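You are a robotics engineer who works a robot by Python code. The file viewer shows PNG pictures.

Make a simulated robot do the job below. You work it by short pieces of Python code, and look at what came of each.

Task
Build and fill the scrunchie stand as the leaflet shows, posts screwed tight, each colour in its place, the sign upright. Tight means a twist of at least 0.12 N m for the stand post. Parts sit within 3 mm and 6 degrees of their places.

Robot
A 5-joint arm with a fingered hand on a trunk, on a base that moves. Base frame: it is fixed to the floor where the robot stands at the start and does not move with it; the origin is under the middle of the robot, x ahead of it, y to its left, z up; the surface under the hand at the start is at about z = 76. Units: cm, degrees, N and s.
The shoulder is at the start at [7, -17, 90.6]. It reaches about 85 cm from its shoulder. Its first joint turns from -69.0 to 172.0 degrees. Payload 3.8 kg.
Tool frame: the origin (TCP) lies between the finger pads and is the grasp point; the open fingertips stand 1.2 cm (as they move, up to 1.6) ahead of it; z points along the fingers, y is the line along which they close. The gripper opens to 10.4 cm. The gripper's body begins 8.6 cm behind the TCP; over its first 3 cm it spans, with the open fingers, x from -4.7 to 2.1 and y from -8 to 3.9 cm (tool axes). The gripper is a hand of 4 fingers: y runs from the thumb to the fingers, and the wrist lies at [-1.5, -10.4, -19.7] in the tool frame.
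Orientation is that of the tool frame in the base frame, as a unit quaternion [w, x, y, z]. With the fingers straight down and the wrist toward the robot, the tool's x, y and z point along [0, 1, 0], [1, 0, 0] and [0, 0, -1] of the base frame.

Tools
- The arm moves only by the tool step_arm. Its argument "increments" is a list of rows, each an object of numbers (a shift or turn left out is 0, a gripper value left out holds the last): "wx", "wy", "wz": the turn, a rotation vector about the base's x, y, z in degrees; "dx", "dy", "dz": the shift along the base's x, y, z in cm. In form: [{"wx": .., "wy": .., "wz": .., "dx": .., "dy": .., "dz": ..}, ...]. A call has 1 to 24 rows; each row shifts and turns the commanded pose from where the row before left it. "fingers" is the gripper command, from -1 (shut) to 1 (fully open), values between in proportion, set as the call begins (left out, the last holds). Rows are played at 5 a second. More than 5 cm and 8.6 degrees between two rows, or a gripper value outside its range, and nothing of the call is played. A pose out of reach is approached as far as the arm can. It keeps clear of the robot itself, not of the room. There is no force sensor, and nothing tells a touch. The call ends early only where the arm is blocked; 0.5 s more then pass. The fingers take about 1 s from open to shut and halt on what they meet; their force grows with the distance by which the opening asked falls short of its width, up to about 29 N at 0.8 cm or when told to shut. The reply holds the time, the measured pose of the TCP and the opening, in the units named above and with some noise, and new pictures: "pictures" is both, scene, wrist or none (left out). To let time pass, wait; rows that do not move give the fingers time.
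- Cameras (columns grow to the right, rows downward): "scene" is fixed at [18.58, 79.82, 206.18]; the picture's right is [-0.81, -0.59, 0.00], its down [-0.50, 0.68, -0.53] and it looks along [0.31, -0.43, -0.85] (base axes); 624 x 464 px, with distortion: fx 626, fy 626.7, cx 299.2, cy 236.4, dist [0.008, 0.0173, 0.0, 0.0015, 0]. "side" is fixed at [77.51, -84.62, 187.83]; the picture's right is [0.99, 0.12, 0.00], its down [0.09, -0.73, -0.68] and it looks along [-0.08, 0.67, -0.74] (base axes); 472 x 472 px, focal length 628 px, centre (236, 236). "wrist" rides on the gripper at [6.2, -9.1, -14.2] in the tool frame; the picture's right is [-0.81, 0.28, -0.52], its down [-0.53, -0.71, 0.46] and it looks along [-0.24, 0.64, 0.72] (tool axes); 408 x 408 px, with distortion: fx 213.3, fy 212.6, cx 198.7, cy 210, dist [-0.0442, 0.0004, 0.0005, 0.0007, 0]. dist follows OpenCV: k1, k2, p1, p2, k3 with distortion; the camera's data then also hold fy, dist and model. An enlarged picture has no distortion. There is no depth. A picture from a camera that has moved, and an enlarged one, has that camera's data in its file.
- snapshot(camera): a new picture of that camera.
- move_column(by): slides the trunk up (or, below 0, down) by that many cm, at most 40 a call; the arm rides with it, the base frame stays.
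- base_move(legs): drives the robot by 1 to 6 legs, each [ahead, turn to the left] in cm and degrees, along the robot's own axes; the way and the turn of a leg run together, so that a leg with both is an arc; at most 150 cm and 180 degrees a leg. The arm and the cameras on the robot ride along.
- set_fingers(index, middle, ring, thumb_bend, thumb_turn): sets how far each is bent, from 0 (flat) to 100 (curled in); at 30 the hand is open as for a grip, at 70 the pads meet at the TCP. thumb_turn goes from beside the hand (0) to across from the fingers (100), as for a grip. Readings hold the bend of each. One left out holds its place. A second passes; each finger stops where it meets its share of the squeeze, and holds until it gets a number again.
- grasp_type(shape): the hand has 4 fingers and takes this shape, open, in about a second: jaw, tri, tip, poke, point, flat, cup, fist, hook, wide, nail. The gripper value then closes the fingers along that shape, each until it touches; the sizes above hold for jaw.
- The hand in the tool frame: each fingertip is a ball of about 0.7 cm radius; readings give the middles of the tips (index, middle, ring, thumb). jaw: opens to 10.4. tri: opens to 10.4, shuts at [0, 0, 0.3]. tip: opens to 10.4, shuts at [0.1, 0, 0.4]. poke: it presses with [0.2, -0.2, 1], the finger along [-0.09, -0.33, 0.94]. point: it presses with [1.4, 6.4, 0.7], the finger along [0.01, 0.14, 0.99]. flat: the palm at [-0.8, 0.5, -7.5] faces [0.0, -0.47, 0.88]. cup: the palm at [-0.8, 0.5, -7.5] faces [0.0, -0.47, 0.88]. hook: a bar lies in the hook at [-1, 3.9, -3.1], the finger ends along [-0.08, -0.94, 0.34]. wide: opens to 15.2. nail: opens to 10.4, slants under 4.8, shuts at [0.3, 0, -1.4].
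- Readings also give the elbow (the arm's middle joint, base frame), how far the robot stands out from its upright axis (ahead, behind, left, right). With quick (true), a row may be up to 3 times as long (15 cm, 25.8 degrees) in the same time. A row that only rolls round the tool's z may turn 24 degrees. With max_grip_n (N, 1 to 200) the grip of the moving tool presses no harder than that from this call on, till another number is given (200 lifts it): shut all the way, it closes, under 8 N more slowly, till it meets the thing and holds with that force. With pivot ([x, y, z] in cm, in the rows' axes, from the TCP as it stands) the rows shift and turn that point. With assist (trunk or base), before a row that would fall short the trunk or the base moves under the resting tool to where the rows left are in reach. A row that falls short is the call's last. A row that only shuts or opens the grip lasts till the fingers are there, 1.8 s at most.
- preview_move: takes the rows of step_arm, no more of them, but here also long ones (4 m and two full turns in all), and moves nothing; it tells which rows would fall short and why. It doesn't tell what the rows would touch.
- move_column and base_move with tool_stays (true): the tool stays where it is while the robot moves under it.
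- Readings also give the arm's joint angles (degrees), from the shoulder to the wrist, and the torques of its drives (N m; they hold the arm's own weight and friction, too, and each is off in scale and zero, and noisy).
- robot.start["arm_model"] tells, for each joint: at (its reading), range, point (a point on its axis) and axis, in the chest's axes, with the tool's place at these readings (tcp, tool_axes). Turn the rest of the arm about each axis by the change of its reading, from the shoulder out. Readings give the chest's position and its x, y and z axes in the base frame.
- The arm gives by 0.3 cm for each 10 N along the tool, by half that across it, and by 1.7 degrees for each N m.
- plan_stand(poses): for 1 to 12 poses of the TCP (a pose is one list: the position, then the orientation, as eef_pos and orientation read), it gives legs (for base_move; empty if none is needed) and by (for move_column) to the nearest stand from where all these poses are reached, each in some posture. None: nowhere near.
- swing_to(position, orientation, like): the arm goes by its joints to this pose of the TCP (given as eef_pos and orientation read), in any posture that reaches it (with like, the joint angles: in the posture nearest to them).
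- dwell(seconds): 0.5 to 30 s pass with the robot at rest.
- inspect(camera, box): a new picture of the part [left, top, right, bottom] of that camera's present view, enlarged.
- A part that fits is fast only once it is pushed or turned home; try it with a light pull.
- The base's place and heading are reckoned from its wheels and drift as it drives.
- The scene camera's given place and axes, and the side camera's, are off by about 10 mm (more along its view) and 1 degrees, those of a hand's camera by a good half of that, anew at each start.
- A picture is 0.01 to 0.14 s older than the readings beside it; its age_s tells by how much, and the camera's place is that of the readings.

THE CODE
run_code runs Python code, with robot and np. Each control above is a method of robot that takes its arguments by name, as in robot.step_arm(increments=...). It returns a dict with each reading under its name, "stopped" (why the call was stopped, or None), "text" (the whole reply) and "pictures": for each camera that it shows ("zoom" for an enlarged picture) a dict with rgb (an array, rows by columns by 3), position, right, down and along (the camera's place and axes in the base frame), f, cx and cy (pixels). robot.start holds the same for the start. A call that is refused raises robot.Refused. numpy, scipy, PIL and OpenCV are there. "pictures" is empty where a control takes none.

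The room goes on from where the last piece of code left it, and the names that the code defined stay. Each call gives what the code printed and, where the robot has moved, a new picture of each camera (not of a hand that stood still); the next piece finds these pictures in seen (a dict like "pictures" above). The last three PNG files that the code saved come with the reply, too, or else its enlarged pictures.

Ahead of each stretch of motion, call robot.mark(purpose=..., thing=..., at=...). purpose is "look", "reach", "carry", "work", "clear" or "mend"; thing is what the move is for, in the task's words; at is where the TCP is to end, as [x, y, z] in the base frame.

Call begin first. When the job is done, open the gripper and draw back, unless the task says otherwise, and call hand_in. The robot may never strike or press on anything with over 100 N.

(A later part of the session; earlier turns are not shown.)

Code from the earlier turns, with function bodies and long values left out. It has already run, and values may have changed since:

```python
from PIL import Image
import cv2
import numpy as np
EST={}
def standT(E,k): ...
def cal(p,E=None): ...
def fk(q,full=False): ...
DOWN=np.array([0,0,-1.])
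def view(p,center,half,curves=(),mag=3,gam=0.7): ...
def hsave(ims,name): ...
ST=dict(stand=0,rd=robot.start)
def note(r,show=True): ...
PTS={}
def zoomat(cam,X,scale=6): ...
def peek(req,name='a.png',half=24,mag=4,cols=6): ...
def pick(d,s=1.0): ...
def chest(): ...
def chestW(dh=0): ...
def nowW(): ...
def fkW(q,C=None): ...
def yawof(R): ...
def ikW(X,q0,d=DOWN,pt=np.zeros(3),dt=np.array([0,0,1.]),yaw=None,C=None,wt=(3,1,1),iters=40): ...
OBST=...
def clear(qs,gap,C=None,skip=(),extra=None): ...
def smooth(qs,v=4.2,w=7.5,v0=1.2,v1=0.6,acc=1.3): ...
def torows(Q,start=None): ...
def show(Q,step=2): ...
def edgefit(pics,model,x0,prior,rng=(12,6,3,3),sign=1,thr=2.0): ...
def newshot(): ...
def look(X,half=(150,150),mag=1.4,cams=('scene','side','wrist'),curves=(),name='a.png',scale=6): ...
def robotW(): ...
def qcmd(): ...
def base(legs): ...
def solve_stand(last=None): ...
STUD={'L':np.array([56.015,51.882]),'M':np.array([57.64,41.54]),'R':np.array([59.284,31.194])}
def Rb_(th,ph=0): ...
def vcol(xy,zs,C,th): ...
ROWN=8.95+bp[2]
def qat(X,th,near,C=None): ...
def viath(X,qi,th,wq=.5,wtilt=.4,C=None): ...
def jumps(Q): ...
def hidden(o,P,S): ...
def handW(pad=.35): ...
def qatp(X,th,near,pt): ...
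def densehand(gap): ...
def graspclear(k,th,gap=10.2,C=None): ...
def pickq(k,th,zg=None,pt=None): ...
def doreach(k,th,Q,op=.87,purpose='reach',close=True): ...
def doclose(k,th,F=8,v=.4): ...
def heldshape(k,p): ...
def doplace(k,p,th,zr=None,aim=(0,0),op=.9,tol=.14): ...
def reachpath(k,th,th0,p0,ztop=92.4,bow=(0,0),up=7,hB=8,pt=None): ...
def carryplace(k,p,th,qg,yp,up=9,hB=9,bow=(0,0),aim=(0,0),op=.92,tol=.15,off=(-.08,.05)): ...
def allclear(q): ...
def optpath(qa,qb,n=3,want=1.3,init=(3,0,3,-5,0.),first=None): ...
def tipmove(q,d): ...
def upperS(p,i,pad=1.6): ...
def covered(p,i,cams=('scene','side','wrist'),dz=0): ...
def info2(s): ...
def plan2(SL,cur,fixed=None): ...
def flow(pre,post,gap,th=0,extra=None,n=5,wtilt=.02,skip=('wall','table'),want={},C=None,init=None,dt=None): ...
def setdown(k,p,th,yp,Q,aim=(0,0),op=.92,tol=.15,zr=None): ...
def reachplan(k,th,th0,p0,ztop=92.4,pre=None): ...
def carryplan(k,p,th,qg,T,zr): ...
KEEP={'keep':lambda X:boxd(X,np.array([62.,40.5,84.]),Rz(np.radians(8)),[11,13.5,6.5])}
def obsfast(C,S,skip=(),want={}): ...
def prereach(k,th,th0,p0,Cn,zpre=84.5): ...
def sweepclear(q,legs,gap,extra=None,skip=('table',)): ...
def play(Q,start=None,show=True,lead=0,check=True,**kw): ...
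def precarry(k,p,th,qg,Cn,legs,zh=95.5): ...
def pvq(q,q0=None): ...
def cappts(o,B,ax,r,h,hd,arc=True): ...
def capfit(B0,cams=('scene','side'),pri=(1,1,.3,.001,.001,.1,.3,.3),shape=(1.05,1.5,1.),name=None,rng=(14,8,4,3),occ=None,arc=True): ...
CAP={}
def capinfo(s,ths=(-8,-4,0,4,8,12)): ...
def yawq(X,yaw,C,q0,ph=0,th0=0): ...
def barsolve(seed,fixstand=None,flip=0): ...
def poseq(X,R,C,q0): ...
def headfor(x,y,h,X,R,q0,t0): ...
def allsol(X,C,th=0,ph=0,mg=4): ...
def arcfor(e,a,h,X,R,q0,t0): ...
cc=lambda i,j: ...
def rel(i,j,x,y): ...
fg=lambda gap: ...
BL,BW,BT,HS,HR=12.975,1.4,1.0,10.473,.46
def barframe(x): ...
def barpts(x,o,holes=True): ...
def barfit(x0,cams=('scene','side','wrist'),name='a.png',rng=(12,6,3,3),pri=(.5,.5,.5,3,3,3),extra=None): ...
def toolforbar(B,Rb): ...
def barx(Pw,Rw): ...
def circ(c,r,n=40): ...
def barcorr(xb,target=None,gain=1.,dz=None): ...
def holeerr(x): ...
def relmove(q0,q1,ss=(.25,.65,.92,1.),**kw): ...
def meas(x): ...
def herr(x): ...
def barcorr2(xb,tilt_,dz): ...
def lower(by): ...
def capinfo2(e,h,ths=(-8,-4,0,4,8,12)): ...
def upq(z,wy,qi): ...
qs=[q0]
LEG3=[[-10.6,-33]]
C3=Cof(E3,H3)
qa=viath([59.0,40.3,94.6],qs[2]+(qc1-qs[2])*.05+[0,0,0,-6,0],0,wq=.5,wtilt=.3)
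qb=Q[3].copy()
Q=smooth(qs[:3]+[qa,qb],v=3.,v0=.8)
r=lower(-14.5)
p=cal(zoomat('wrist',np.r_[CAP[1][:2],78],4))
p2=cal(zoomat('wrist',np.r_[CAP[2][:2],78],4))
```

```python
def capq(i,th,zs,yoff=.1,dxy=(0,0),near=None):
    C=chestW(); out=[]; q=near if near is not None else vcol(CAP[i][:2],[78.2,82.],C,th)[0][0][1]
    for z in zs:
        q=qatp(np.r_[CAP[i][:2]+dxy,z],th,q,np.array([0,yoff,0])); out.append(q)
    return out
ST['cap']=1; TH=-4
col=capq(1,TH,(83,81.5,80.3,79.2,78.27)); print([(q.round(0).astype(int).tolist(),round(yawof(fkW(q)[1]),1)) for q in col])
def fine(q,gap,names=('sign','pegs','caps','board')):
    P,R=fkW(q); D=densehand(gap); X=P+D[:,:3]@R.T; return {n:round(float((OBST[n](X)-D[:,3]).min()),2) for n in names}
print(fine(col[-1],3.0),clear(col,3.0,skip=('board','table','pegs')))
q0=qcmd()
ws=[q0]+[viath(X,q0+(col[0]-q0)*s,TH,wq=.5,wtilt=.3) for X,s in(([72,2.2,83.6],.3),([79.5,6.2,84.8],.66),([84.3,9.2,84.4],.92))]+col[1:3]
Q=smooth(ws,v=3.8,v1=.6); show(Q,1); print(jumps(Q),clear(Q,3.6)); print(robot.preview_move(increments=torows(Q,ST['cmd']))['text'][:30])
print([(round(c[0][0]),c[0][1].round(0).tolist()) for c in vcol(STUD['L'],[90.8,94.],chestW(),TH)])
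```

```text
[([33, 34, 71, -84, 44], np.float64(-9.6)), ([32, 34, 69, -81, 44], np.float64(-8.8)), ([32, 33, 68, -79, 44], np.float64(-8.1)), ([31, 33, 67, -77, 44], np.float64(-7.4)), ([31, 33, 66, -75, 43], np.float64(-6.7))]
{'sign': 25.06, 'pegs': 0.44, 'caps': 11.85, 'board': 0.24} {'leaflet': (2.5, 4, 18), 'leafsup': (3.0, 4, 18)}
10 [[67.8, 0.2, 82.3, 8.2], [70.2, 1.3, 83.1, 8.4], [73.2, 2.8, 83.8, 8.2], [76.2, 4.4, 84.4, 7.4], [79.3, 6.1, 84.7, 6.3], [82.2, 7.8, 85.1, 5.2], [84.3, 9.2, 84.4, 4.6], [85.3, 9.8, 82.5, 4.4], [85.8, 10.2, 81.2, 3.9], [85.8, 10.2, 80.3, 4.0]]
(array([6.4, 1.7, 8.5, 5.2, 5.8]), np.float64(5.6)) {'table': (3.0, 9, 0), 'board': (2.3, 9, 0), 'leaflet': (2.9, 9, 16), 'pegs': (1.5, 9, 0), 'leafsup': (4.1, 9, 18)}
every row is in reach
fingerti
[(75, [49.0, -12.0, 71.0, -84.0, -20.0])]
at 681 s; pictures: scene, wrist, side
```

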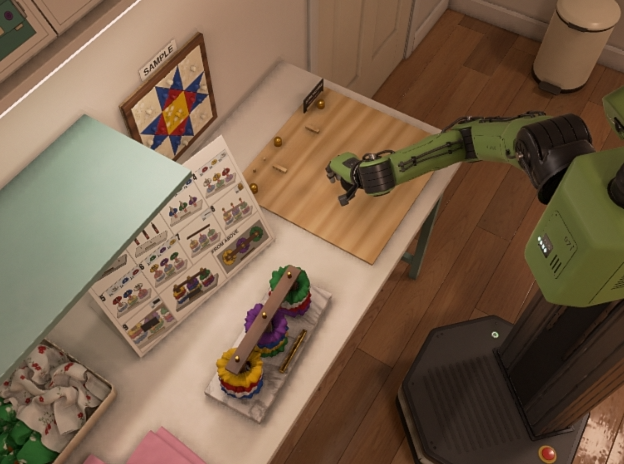

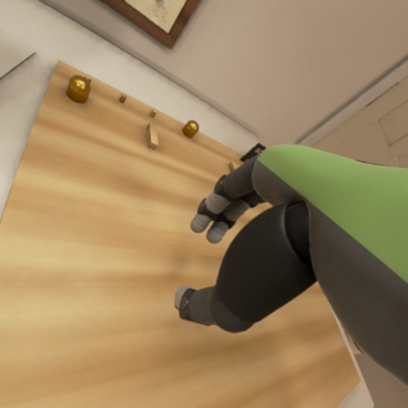

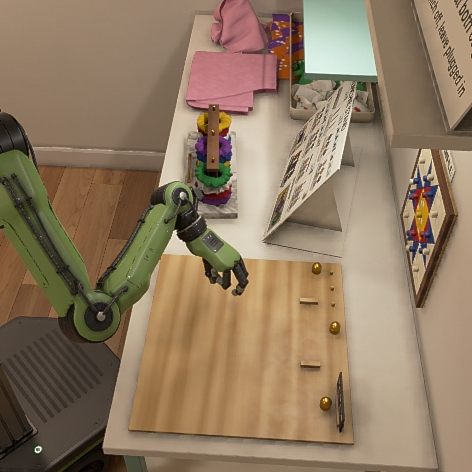

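```python
robot.mark(purpose='reach',thing='brass cap',at=[85.8,8.9,78.3])
r=play(Q,start=ST['cmd'],fingers=fg(3.1),max_grip_n=10); newshot(); print(r['fingertips'])
CSH=(1.087,1.39,1.06)
def capW(B0,name='w.png',z=None):
    """cap from the wrist camera alone, at a known height: gives the offset of the hand"""
    x=capfit(B0,cams=('wrist',),pri=(1,1,.001,.001,.001,.001,.001,.001),shape=CSH,name=name,rng=(24,12,6,3),occ=handW(.15)); return x
x=capW(CAP[1][:3]); P,R=nowW(); print('hand offset',(CAP[1][:2]-x[:2]).round(2),'cap in tool',(R.T@(x[:3]+[0,0,P[2]-78.27+1.0]-P)).round(2))
print(peek(dict(scene=['Hs1','Hs2','Hs3','Hs4'],side=['Hs1','Hs2','Hs3','Hs4']),half=32,mag=3,cols=7))
look(np.r_[CAP[1][:2],79],half=(200,200),mag=1.1,name='b.png')
```

```text
t 683.5 gap 3.02 q [ 31.7  33.1  67.7 -78.6  44.1] tq [13.06  8.54  5.29  0.46  0.  ] err [-0.12 -0.09 -0.12] [ 0.04  0.23 -0.33] world [85.66 10.1  80.18] yaw -8.4
[[0.88, 2.28, 0.37], [-0.8, 2.28, 0.49], [-2.47, -0.7, -5.67], [0.0, -2.37, 0.35]]
cap [85.735 10.2   76.959] lean [0. 0.] r,h,dome [1.09 1.39 1.06] 0.13 [30]
hand offset [ 0.14 -0.03] cap in tool [0.14 0.06 0.3 ]
['sc:Hs1', 'sc:Hs2', 'sc:Hs3', 'sc:Hs4', 'si:Hs1', 'si:Hs2', 'si:Hs3', 'si:Hs4']
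at 683 s; pictures: scene, wrist, side, w.png, a.png, b.png
```

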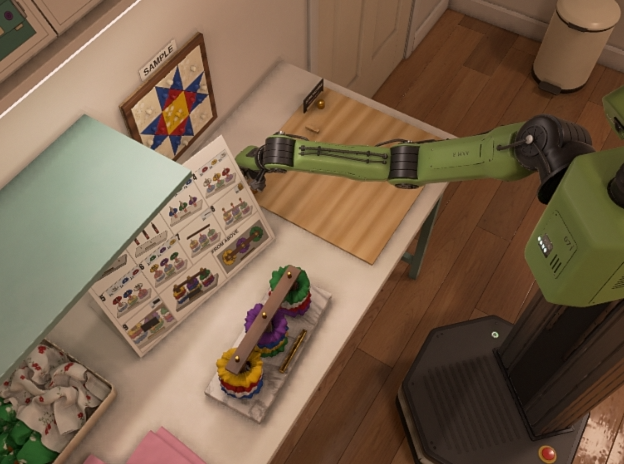

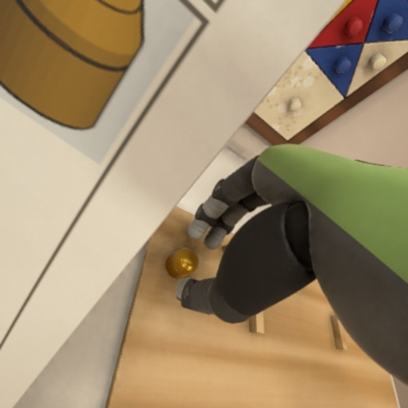

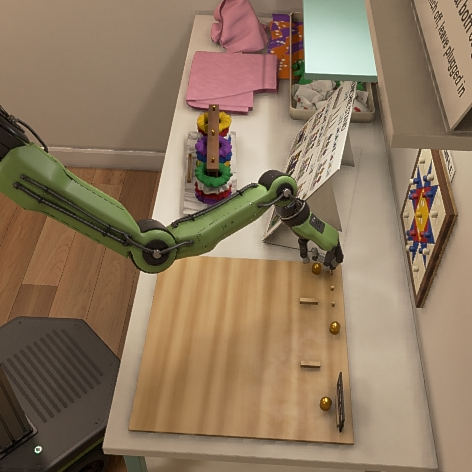

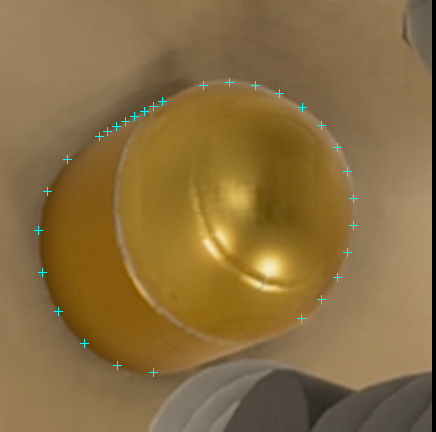

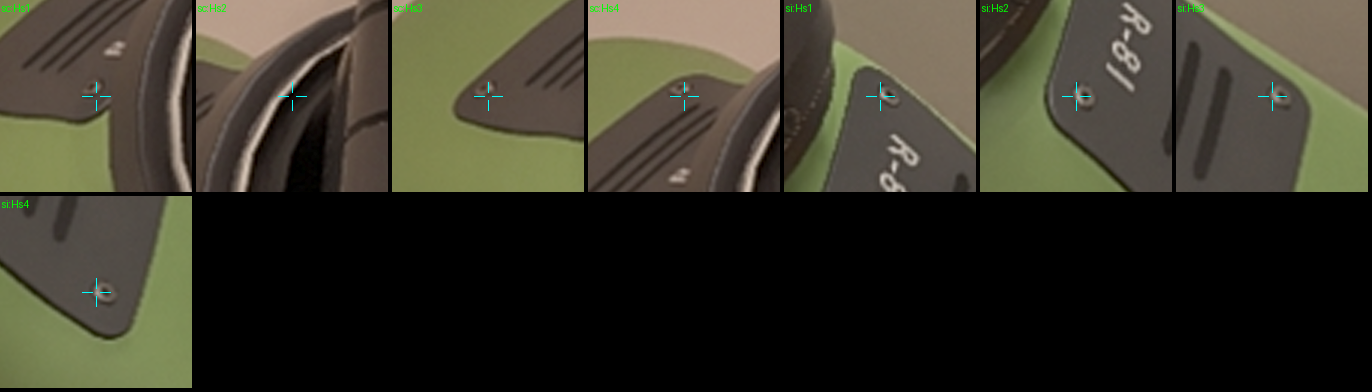

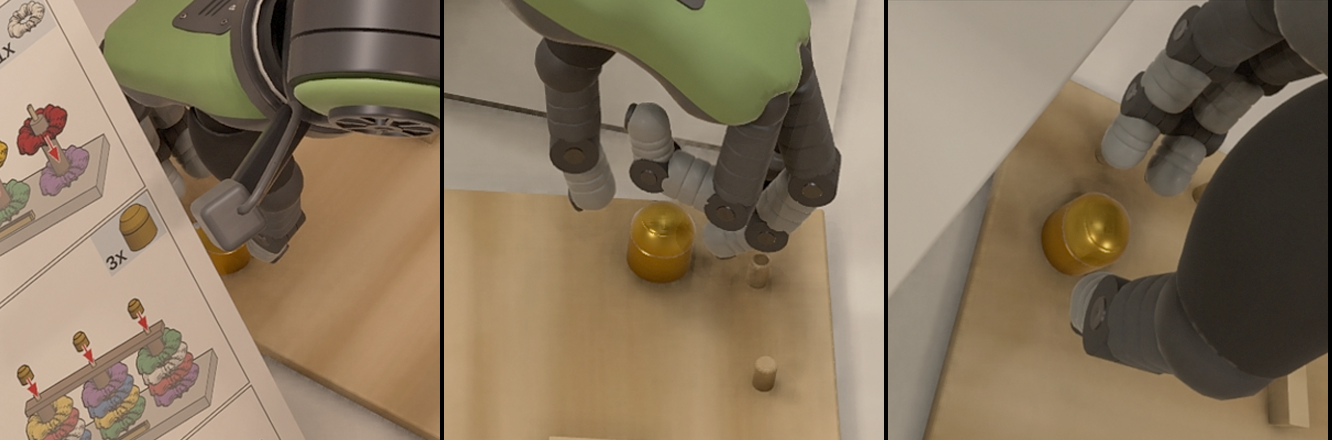

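```python
col=capq(1,TH,(79.3,78.34),dxy=(0,.1),near=qcmd())
r=play(smooth([qcmd()]+col,v=1.1,v0=.8,v1=.4),start=ST['cmd']); print(r['fingertips'])
r=note(robot.step_arm(increments=[{}],fingers=fg(1.25),max_grip_n=10)); print(r['fingertips'],r['bend']); newshot()
x=capW(CAP[1][:3]); look(np.r_[CAP[1][:2],78.3],half=(130,130),mag=1.7,name='b.png')
```

```text
t 684.6 gap 3.02 q [ 31.1  32.5  65.2 -74.8  43.3] tq [12.74  8.69  5.62  0.45  0.11] err [ 0.08 -0.2  -0.  ] [ 0.11  0.21 -0.22] world [85.86 10.08 78.34] yaw -6.7
[[0.88, 2.28, 0.37], [-0.8, 2.28, 0.49], [-2.47, -0.7, -5.67], [0.0, -2.37, 0.35]]
t 685.9 stopped None P [86.18, 8.8, 78.31] gap 1.65 q [31.0, 32.4, 65.2, -74.8, 43.3] tq [12.92, 8.82, 4.85, 0.44, 0.06]
    ["joints allow a turn about the tool's z of: [0.0, 0.0]"]
[[0.98, 1.53, 0.45], [-0.78, 1.53, 0.45], [-2.47, -0.68, -6.08], [0.02, -1.52, 0.31]] [64.0, 64.0, 99.0, 64.0, 100.0]
cap [85.926 10.042 76.959] lean [ 0. -0.] r,h,dome [1.09 1.39 1.06] 0.1 [23]
at 686 s; pictures: scene, wrist, side, w.png, b.png
```

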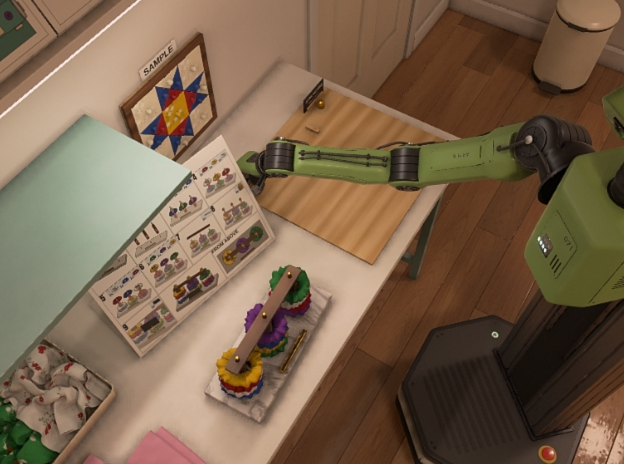

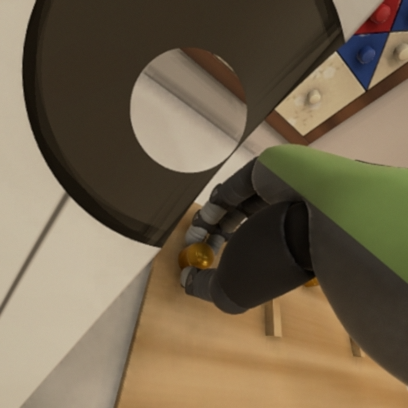

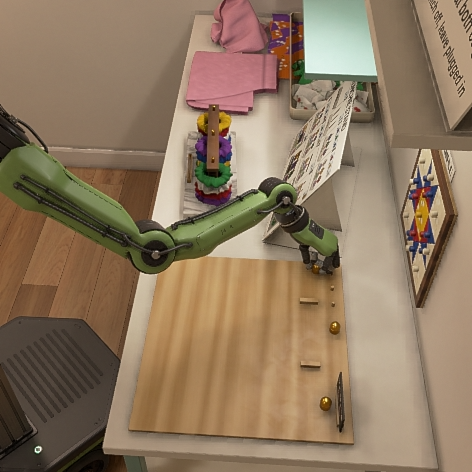

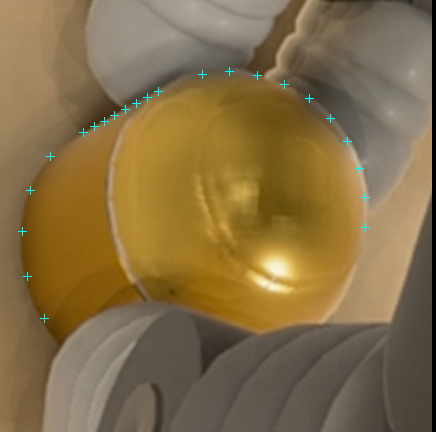

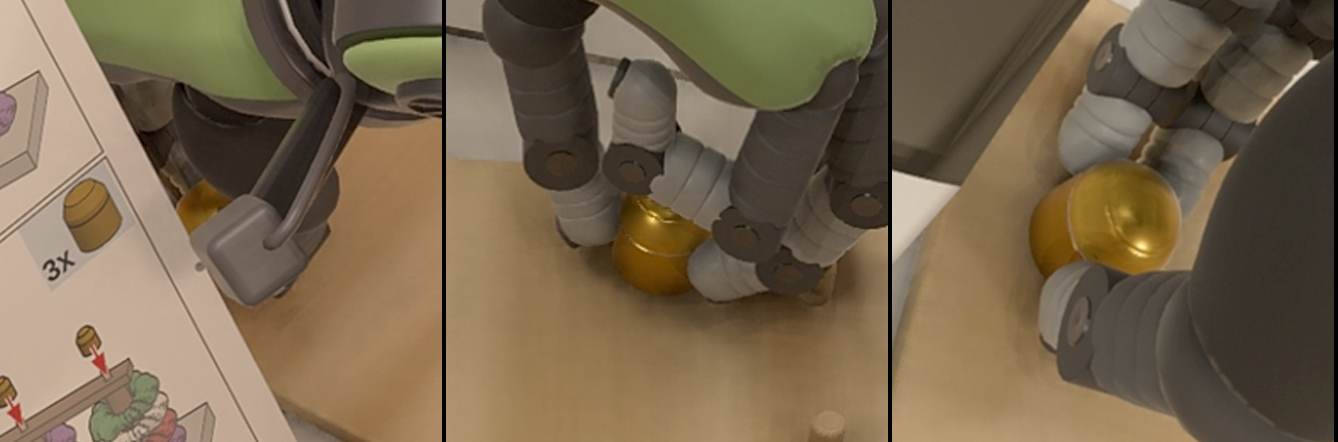

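```python
print(KEEP.keys())
P,R=nowW(); x=capfit(x[:3],cams=('side','wrist'),pri=(1,1,.001,.05,.05,.001,.001,.001),shape=CSH,occ=handW(.15),rng=(8,4,3))
HC=dict(p=R.T@(x[:3]-P)); print(HC, Rb_(TH).T@DOWN)
CAPX=np.array([[0,0,.2,1.3]])
def pinq(k,zb,th,p,near=None,dxy=(0,0)):
    q=near if near is not None else vcol(STUD[k],[90.8,94.],chestW(),th)[0][0][1]
    return qatp(np.r_[STUD[k]+dxy,zb],th,q,p)
q0=qcmd(); P0=fkW(q0)[0]
pre=[q0]+[qat([P0[0]-d,P0[1]-d*.3,z],TH,q0) for z,d in((79.5,0),(81.3,.25))]
post=[pinq('L',z,TH,HC['p']) for z in(94.2,92.8,91.9)]
KEEP0=dict(KEEP); KEEP.clear()
ini=np.array([viath(X,pre[-1]+(post[0]-pre[-1])*s,TH,wq=.3,wtilt=.3) for X,s in(([83.5,9,85],.05),([77,11,92],.22),([68,24,97.5],.52),([60,41,98.5],.84),([56.8,49.5,97.3],.98))])
ws=flow(pre,post,1.7,th=TH,extra=CAPX,init=ini,want={'leaflet':3.0,'leafsup':2.5,'bar':3.,'stacks':3.,'pegs':1.5,'board':1.5})
Q=smooth(ws,v=4.4,w=8.,v0=1.,v1=.6); show(Q,1); print(jumps(Q),clear(Q,1.7,extra=CAPX)); print(robot.preview_move(increments=torows(Q,ST['cmd'])[:24])['text'][:30])
```

```text
dict_keys(['keep'])
cap [85.85  10.09  76.959] lean [ 4.2 -3.1] r,h,dome [1.09 1.39 1.06] 0.19 [10, 23]
{'p': array([0.104, 0.016, 1.347])} [0.07  0.    0.998]
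19 [[85.7, 10.3, 79.9, 4.0], [85.3, 10.2, 82.7, 4.1], [84.2, 10.3, 86.5, 5.0], [82.5, 10.5, 90.3, 6.5], [80.0, 11.6, 93.6, 7.8], [77.5, 14.2, 95.7, 8.1], [75.6, 17.6, 96.2, 7.8], [73.8, 21.2, 96.7, 7.2], [72.1, 24.9, 97.0, 6.8], [70.6, 28.8, 96.8, 6.7], [68.8, 32.7, 96.7, 6.5], [66.9, 36.5, 96.6, 6.3], [64.8, 40.2, 96.6, 5.8], [62.4, 43.7, 96.7, 5.3], [60.0, 46.8, 96.7, 4.7], [57.9, 49.0, 96.5, 4.2], [56.3, 50.7, 95.8, 4.0], [56.2, 50.8, 94.2, 4.0], [56.2, 50.8, 93.3, 4.0]]
(array([2.3, 4.8, 7.9, 7.3, 6.3]), np.float64(5.4)) {'leaflet': (2.8, 0, 16), 'leafsup': (3.9, 0, 18), 'table': (2.2, 0, 19), 'board': (1.5, 0, 19), 'pegs': (1.7, 0, 0), 'shelf': (5.8, 9, 14), 'M': (5.9, 13, 10), 'L': (0.6, 18, 19), 'bar': (2.0, 18, 19), 'stacks': (5.1, 18, 0)}
every row is in reach
fingerti
at 686 s; pictures: scene, wrist, side, 1521_zoom.png, 1522_zoom.png
```

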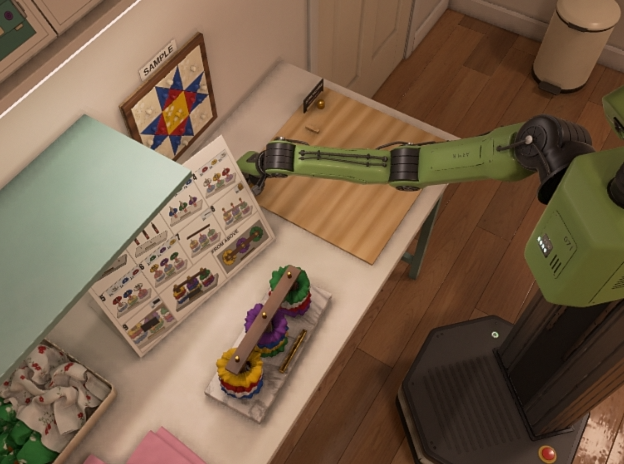

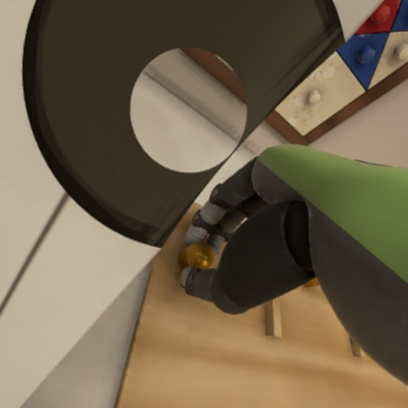

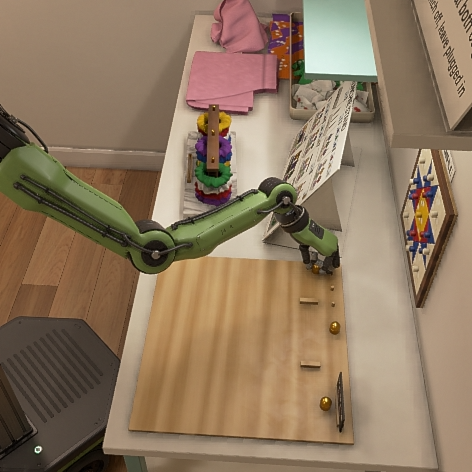

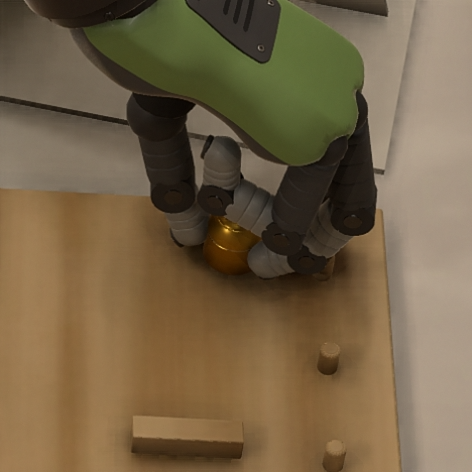

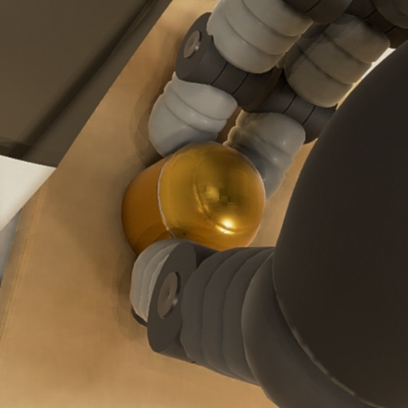

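```python
robot.mark(purpose='carry',thing='brass cap',at=[57.3,50.1,93.2])
Q=smooth(ws,v=4.4,w=8.,v0=.6,v1=.6)
r=play(Q,start=ST['cmd']); newshot(); print(r['fingertips'])
P,R=nowW(); B0=P+R@HC['p']; print(B0)
look(np.r_[STUD['L'],92],half=(130,130),mag=1.7,name='b.png',curves=[circ([*STUD['L'],89.75],.39),circ([*STUD['L'],90.95],.39),circ(B0,1.087)])
print(peek(dict(scene=['Hs1','Hs2','Hs3','Hs4'],side=['Hs1','Hs2','Hs3','Hs4']),half=32,mag=3,cols=7))
```

```text
t 690.2 gap 1.59 q [ 50.5 -12.2  71.7 -86.3 -19.2] tq [17.27 -2.35  5.68  0.56  0.07] err [-0.06  0.02 -0.04] [ 0.03  0.17 -0.13] world [56.16 50.79 93.21] yaw 74.5
[[0.98, 1.53, 0.45], [-0.93, 1.44, 0.32], [-2.53, -0.49, -6.66], [-0.06, -1.36, 0.26]]
[56.151 50.813 91.859]
['sc:Hs1', 'sc:Hs2', 'sc:Hs3', 'sc:Hs4', 'si:Hs1', 'si:Hs2', 'si:Hs3', 'si:Hs4']
at 690 s; pictures: scene, wrist, side, b.png, a.png
```

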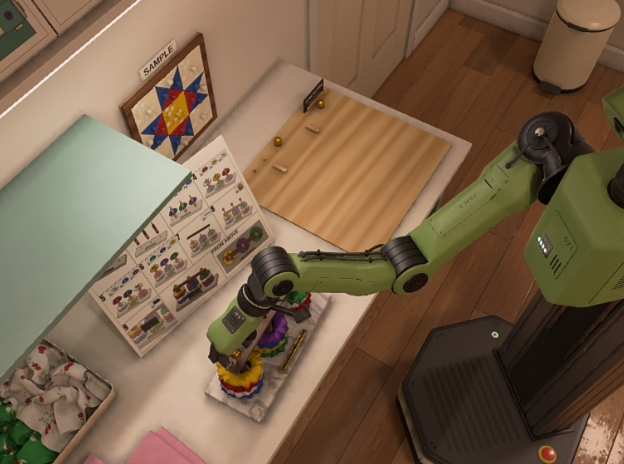

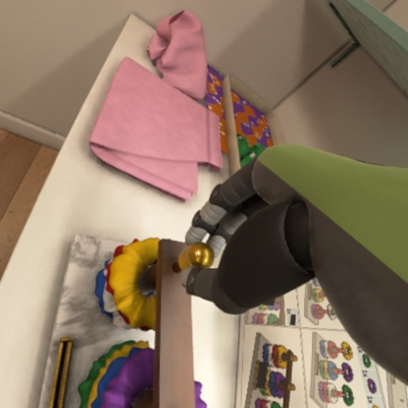

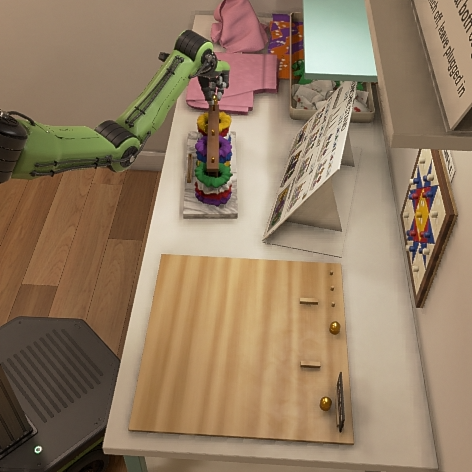

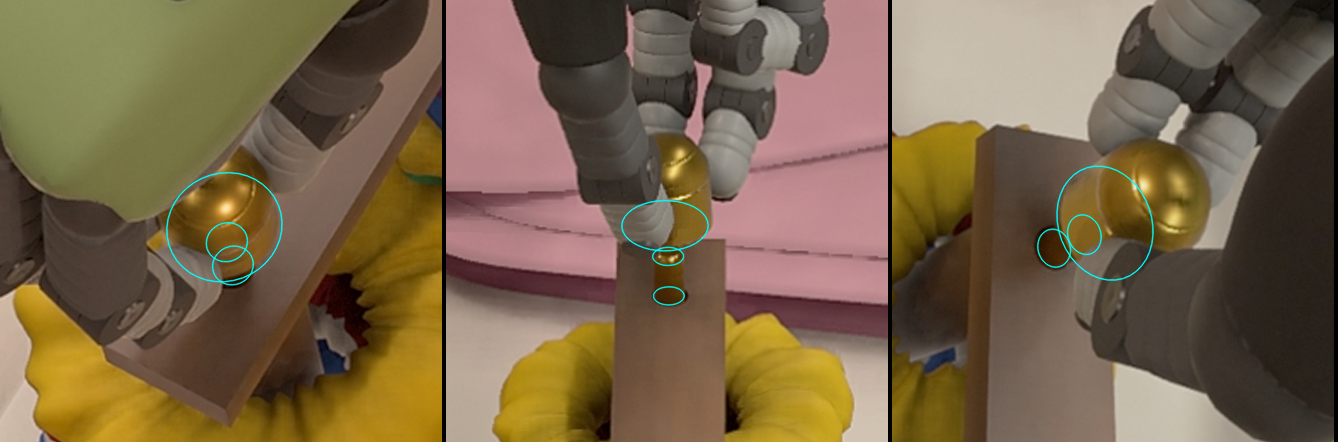

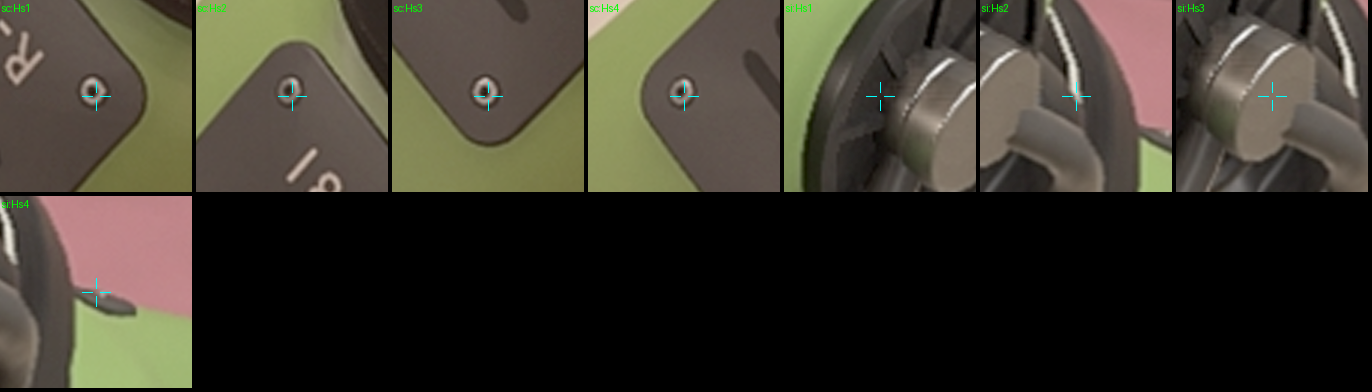

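```python
BARX=np.array([57.68,40.45,89.755,0,0,7.88])
def regbar(k,extra=None):
    """shift of the hand that makes the wrist view of the seated bar agree with the fixed cameras"""
    B,R=barframe(BARX); s0={'L':HS,'M':0,'R':-HS}[k]; occ=handW(.45); P_,_=nowW(); occ=np.vstack([occ,[*(P_-[0,0,.2]),1.7]]+[[*STUD[n],z,1.3 if n in CAPPED else .55] for n in 'LMR' for z in(90.1,90.6,91.1)])
    pics=[];M={}
    for s in sorted({np.clip(s0+d,-9,9) for d in(-7,0,7)}):
        p=zoomat('wrist',B+R[:,1]*s,4)
        if p is None: continue
        p=cal(p); P,_=barpts(BARX,p['position']); oc=occ[np.linalg.norm(occ[:,:3]-p['position'],axis=1)>occ[:,3]+1.5]; m=~hidden(p['position'],P,oc)&(np.abs((P-B)@R[:,1]-s)<4.6)
        if m.sum()>3: M[id(p)]=m; pics.append(p)
    def model(x,p): P,N=barpts(x,p['position']); m=M[id(p)]; return P[m],N[m]
    x,e,n=edgefit(pics,model,BARX.copy(),np.array([.2,.2,.03,.05,.05,.15]),(14,7,4,3),sign=0); Bx,Rx=barframe(x); d=(B+R[:,1]*s0)-(Bx+Rx[:,1]*s0); print('hand offset by bar',d.round(2),'yaw',round(BARX[5]-x[5],2),e,n); return d
CAPPED=set()
def setshot(d):
    Rm,_=standT(EST,ST['stand']); EST[('shot',ST['shot'])]=EST.get(('shot',ST['shot']),np.zeros(6))+np.r_[Rm.T@d,0,0,0]
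d=regbar('L'); setshot(d); regbar('L')
x=capfit(B0+d,cams=('scene','side','wrist'),pri=(.3,.3,.15,.06,.06,.001,.001,.001),shape=CSH,occ=handW(.1),rng=(8,4,3),name='a.png')
x2=capfit(B0+d,cams=('wrist',),pri=(.3,.3,.02,.06,.06,.001,.001,.001),shape=CSH,occ=handW(.1),rng=(12,6,3))
x3=capfit(B0+d,cams=('scene','side'),pri=(.3,.3,.15,.06,.06,.001,.001,.001),shape=CSH,occ=handW(.1),rng=(8,4,3)); print(STUD['L'])
```

```text
hand offset by bar [0.03 0.04 0.01] yaw 0.02 0.11 [18, 17]
hand offset by bar [-0.   -0.01  0.01] yaw 0.0 0.12 [17, 17]
cap [56.247 50.834 91.935] lean [-2.2  2.6] r,h,dome [1.09 1.39 1.06] 0.21 [12, 19, 23]
cap [56.273 50.859 91.869] lean [-1.4  3.4] r,h,dome [1.09 1.39 1.06] 0.14 [23]
cap [56.24  50.827 91.921] lean [-1.  2.] r,h,dome [1.09 1.39 1.06] 0.23 [13, 19]
[56.219 50.796]
at 690 s; pictures: a.png
```

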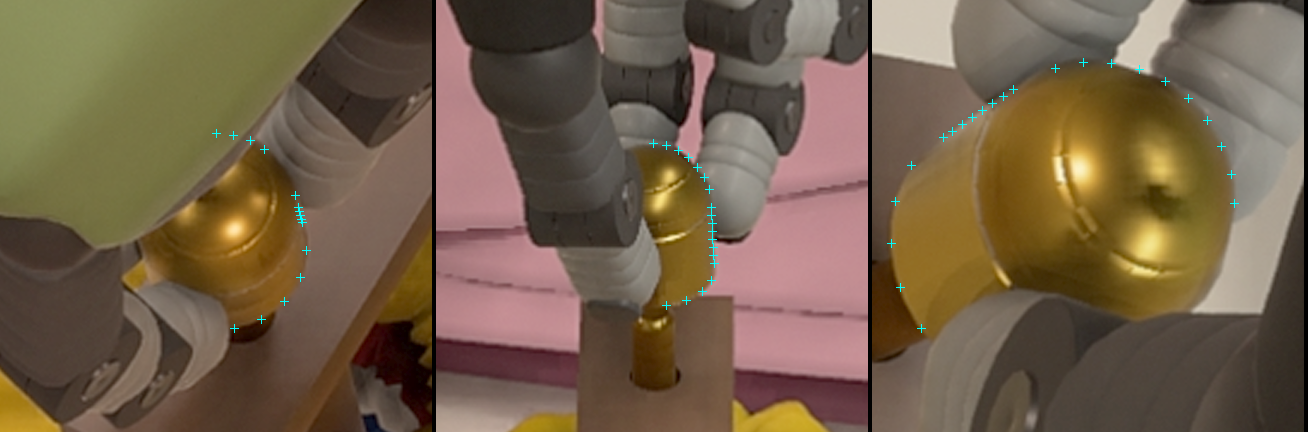

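```python
def capcorr(x,k,zs,gl=1.):
    q0=qcmd(); Pc,Rc_=fkW(q0); ax=np.array([x[3]*gl,x[4]*gl,1.]); ax/=np.linalg.norm(ax); p=Rc_.T@(x[:3]-Pc); dt=-Rc_.T@ax; out=[]; q=q0
    for z in zs:
        q,ep,et,_=ikW(np.r_[STUD[k],z],q,DOWN,pt=p,dt=dt,wt=(5,1,1),iters=60); assert ep<.03 and et<.3,(ep,et); out.append(q)
    print('dq',(out[0]-q0).round(2),'q',out[-1].round(1),'dyaw',round(yawof(fkW(out[-1])[1])-yawof(Rc_),1)); return q0,out
def capmeas(B0,k,lean=(0,0),name='a.png'):
    d=regbar(k); setshot(d); occ=handW(.1)
    x=capfit(B0,cams=('scene','side','wrist'),pri=(.3,.3,.15,.06,.06,.001,.001,.001),shape=CSH,occ=occ,rng=(10,5,3,3),name=name)
    print('   off pin',(x[:2]-STUD[k]).round(2),'above seat',round(x[2]-89.755,2)); return x
xc=np.r_[56.25,50.835,91.92,np.radians([-1.7,2.5])]
q0,(q1,)=capcorr(xc,'L',[91.35])
r=relmove(q0,q1,ss=(.45,.85,1.)); print(r['fingertips'])
xc=capmeas(np.r_[STUD['L'],91.35],'L')
```

```text
dq [-2.13  0.21  2.31  1.65  4.1 ] q [ 48.6 -12.   74.1 -85.  -15.3] dyaw -4.0
t 691.1 gap 1.62 q [ 48.5 -12.   73.9 -85.  -15.2] tq [17.8  -2.71  6.03  0.78  0.05] err [-0.04 -0.01 -0.02] [-0.12  0.1  -0.07] world [56.18 50.67 92.66] yaw 70.6
[[0.76, 1.39, 0.27], [-1.02, 1.31, 0.28], [-2.53, -0.49, -6.66], [-0.06, -1.49, 0.24]]
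hand offset by bar [ 0.04 -0.05  0.  ] yaw 0.06 0.13 [17, 15]
cap [56.29  50.644 91.363] lean [-0.5  0.6] r,h,dome [1.09 1.39 1.06] 0.25 [18, 20, 24]
   off pin [ 0.07 -0.15] above seat 1.61
at 691 s; pictures: scene, wrist, side, a.png
```

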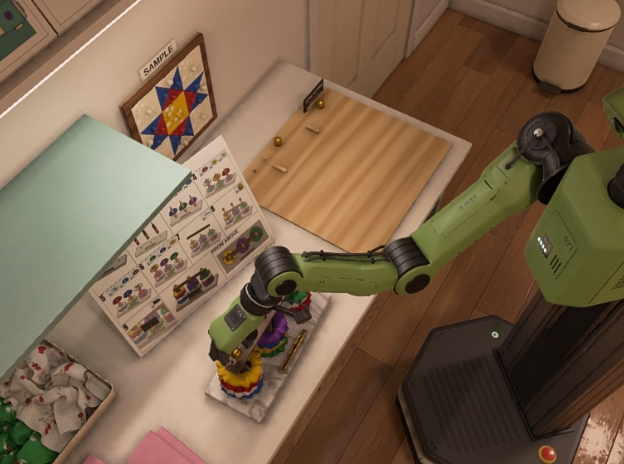

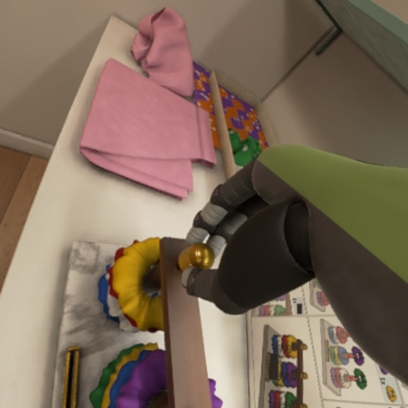

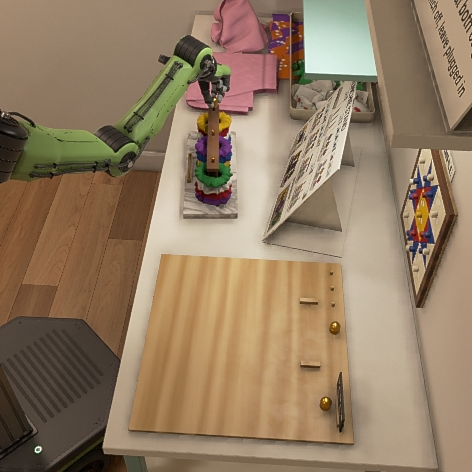

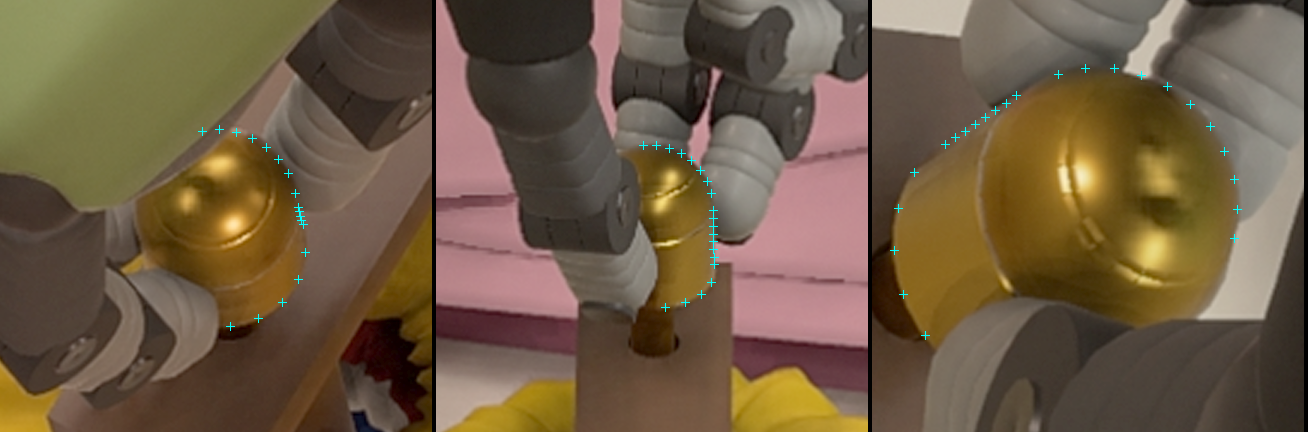

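```python
def relplay(q0,Q,**kw):
    c,Rc=chest(); P,R=fk(q0); r=play(np.array(Q),start=(c+Rc@P,Rc@R),**kw); newshot(); return r
robot.mark(purpose='carry',thing='brass cap',at=[57.2,50.0,91.1])
q0,Qs=capcorr(xc,'L',[91.27,91.05,90.75,90.45],gl=.5)
r=relplay(q0,Qs); print(r['fingertips'])
xc=capmeas(np.r_[STUD['L'],90.45],'L')
```

```text
dq [-0.08 -0.08 -0.16  0.42  0.53] q [ 47.8 -12.   73.5 -83.5 -14.9] dyaw -0.4
t 692.3 gap 1.62 q [ 47.7 -12.   73.3 -83.4 -14.7] tq [17.16 -2.63  5.31  0.7   0.14] err [ 0.05 -0.09  0.04] [-0.23  0.27 -0.12] world [56.21 50.74 91.8 ] yaw 70.1
[[0.76, 1.39, 0.27], [-1.02, 1.31, 0.28], [-2.53, -0.49, -6.66], [-0.06, -1.49, 0.24]]
hand offset by bar [-0.03  0.06  0.01] yaw -0.01 0.06 [16, 13]
cap [56.244 50.823 90.483] lean [0.1 0.2] r,h,dome [1.09 1.39 1.06] 0.24 [18, 20, 24]
   off pin [0.02 0.03] above seat 0.73
at 692 s; pictures: scene, wrist, side, a.png
```

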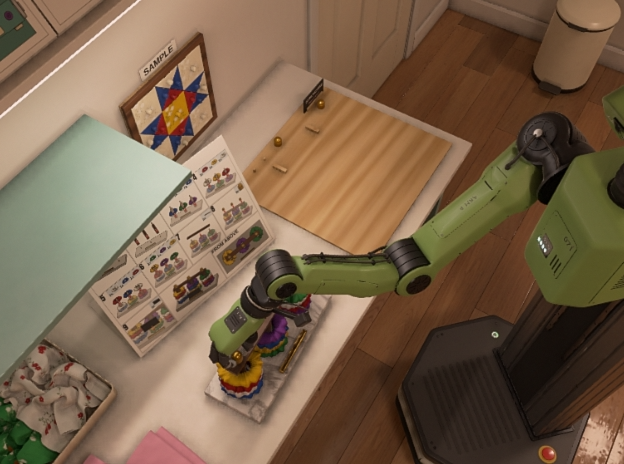

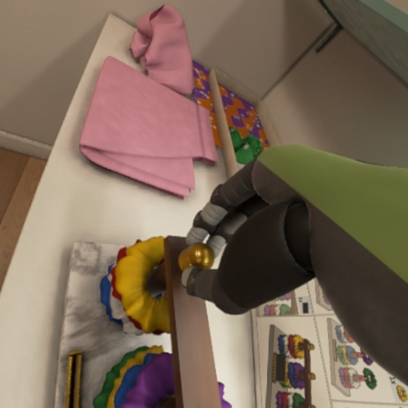

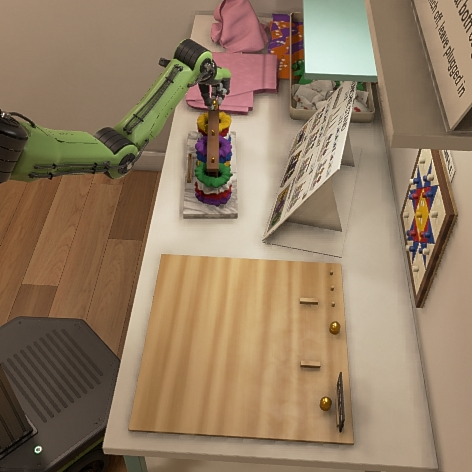

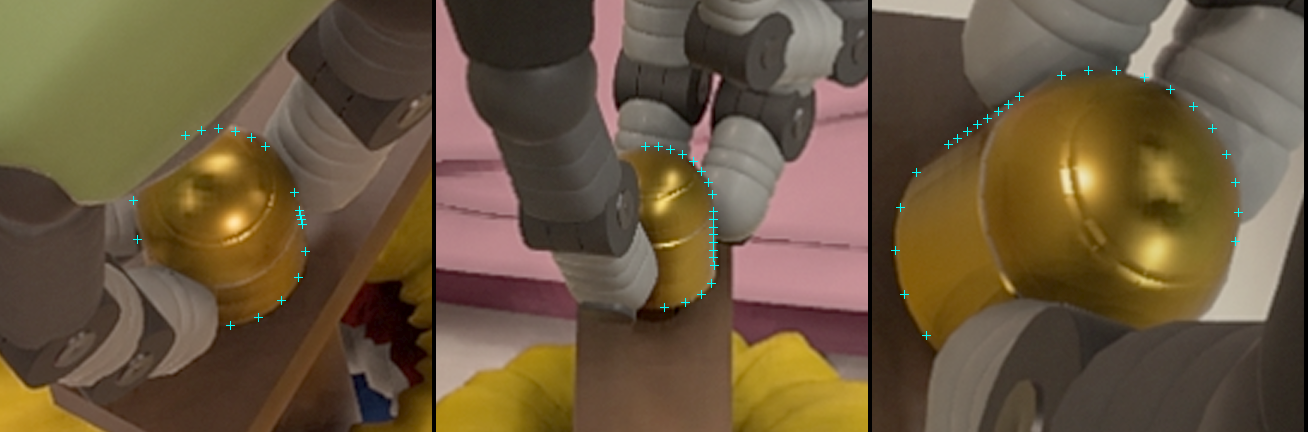

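```python
robot.mark(purpose='work',thing='brass cap',at=[57.2,50.0,90.8])
xc0=xc.copy(); xc0[:2]=STUD['L']+(xc[:2]-STUD['L'])*.5
q0,Qs=capcorr(xc0,'L',[90.15,89.85,89.6,89.42],gl=0)
r=relplay(q0,Qs); print(r['fingertips'])
xc=capmeas(np.r_[STUD['L'],89.8],'L')
```

```text
dq [-0.31  0.01 -0.11  0.41 -0.06] q [ 46.9 -12.   73.  -82.1 -15.1] dyaw -0.0
t 693.4 gap 1.62 q [ 47.  -11.9  72.8 -82.  -14.9] tq [14.35 -1.68  3.98  0.32  0.02] err [ 0.07 -0.12  0.22] [-0.05  0.   -0.08] world [56.22 50.7  90.92] yaw 70.1
[[0.76, 1.39, 0.27], [-0.87, 1.4, 0.46], [-2.53, -0.49, -6.66], [-0.11, -1.36, 0.22]]
hand offset by bar [-0.01  0.07  0.02] yaw -0.03 0.17 [15, 11]
cap [56.213 50.78  89.761] lean [0.1 0.7] r,h,dome [1.09 1.39 1.06] 0.18 [18, 20, 23]
   off pin [-0.01 -0.02] above seat 0.01
at 693 s; pictures: scene, wrist, side, a.png
```

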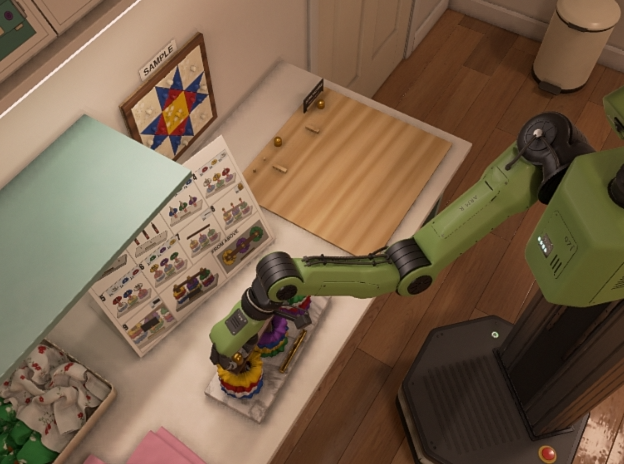

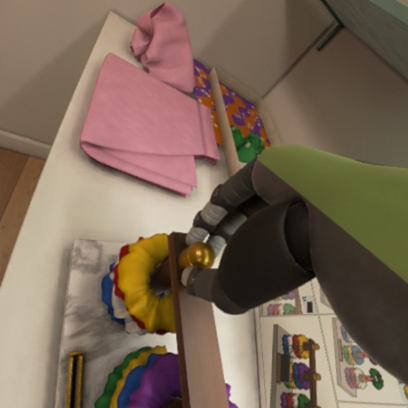

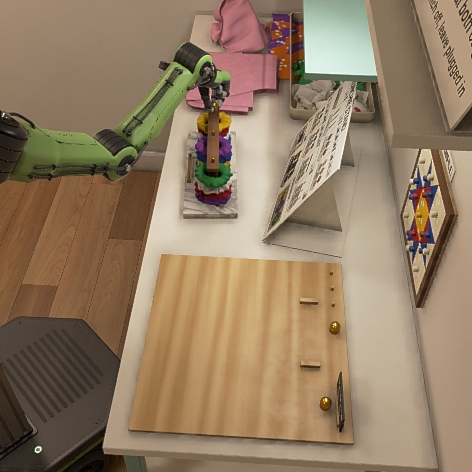

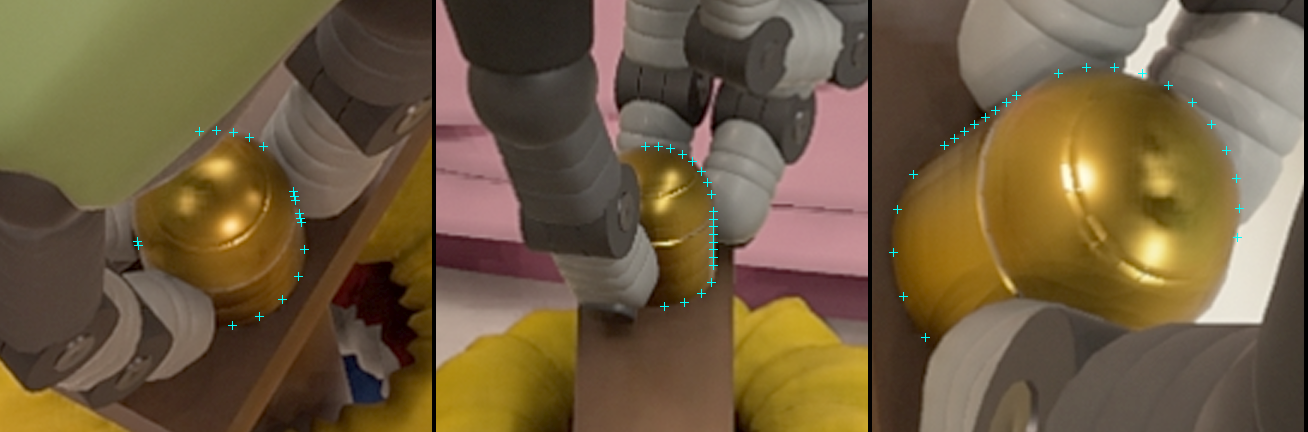

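```python
def vmove(dzs,dxy=(0,0),**kw):
    q0=qcmd(); Pc,Rc_=fkW(q0); dt=Rc_.T@DOWN; Qs=[]; q=q0
    for i,dz in enumerate(dzs):
        q=ikW(Pc+np.r_[np.array(dxy)*(i+1)/len(dzs),dz],q,DOWN,dt=dt,wt=(5,1,1),iters=60)[0]; Qs.append(q)
    return relplay(q0,Qs,**kw)
robot.mark(purpose='work',thing='brass cap',at=[57.2,50.0,91.3])
r=vmove([.3,.55,.65]); print(r['fingertips'])
xc=capmeas(np.r_[STUD['L'],89.9],'L')
```

```text
t 694.1 gap 1.62 q [ 47.2 -12.   73.2 -82.9 -14.8] tq [17.43 -3.48  6.69  0.48  0.08] err [ 0.01 -0.1  -0.07] [-0.11  0.25 -0.22] world [56.16 50.71 91.28] yaw 70.0
[[0.84, 1.48, 0.34], [-0.87, 1.4, 0.46], [-2.53, -0.49, -6.66], [-0.11, -1.36, 0.22]]
hand offset by bar [-0.01  0.   -0.  ] yaw 0.03 0.04 [15, 12]
cap [56.189 50.756 89.949] lean [0.5 0.7] r,h,dome [1.09 1.39 1.06] 0.35 [18, 21, 23]
   off pin [-0.03 -0.04] above seat 0.19
at 694 s; pictures: scene, wrist, side, a.png
```

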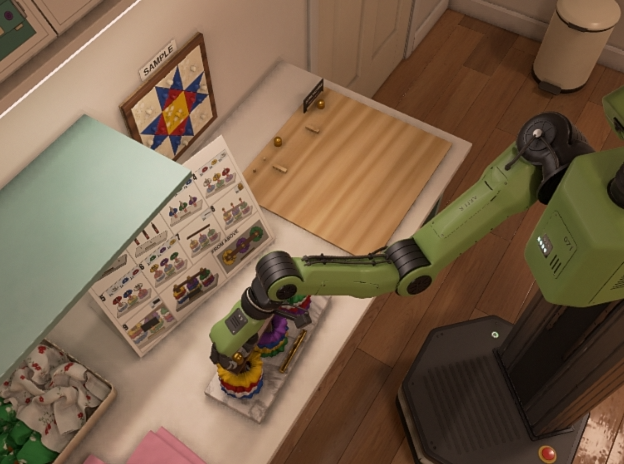

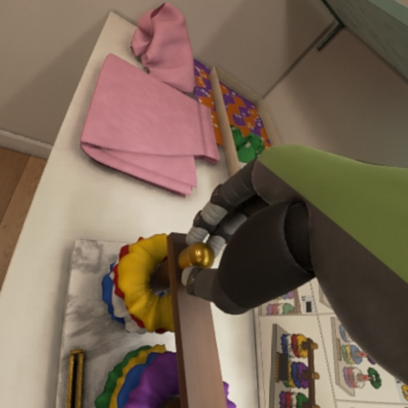

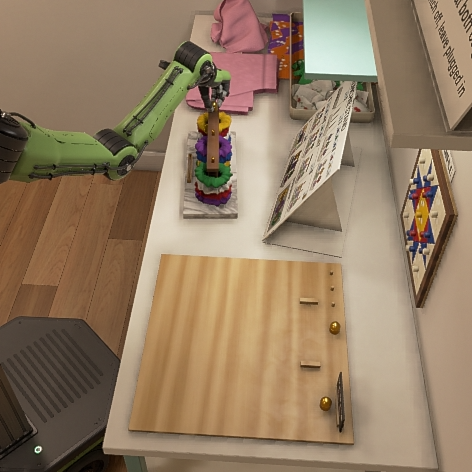

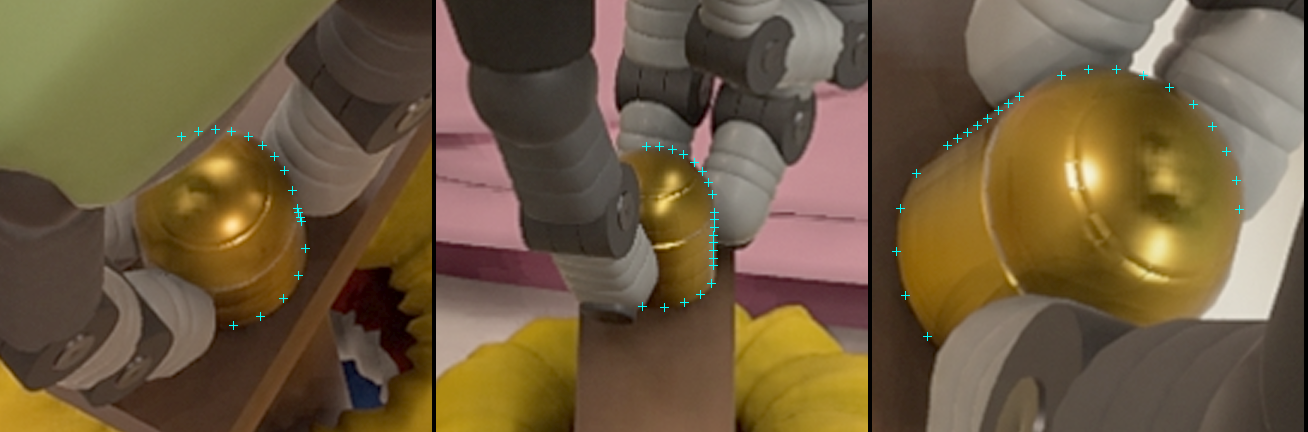

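```python
p=cal(zoomat('scene',[77.5,23.5,83.5],6)); Image.fromarray(cv2.resize(p['rgb'],None,fx=1.8,fy=1.8,interpolation=cv2.INTER_CUBIC)).save('b.png')
```

```text
at 694 s; pictures: b.png
```

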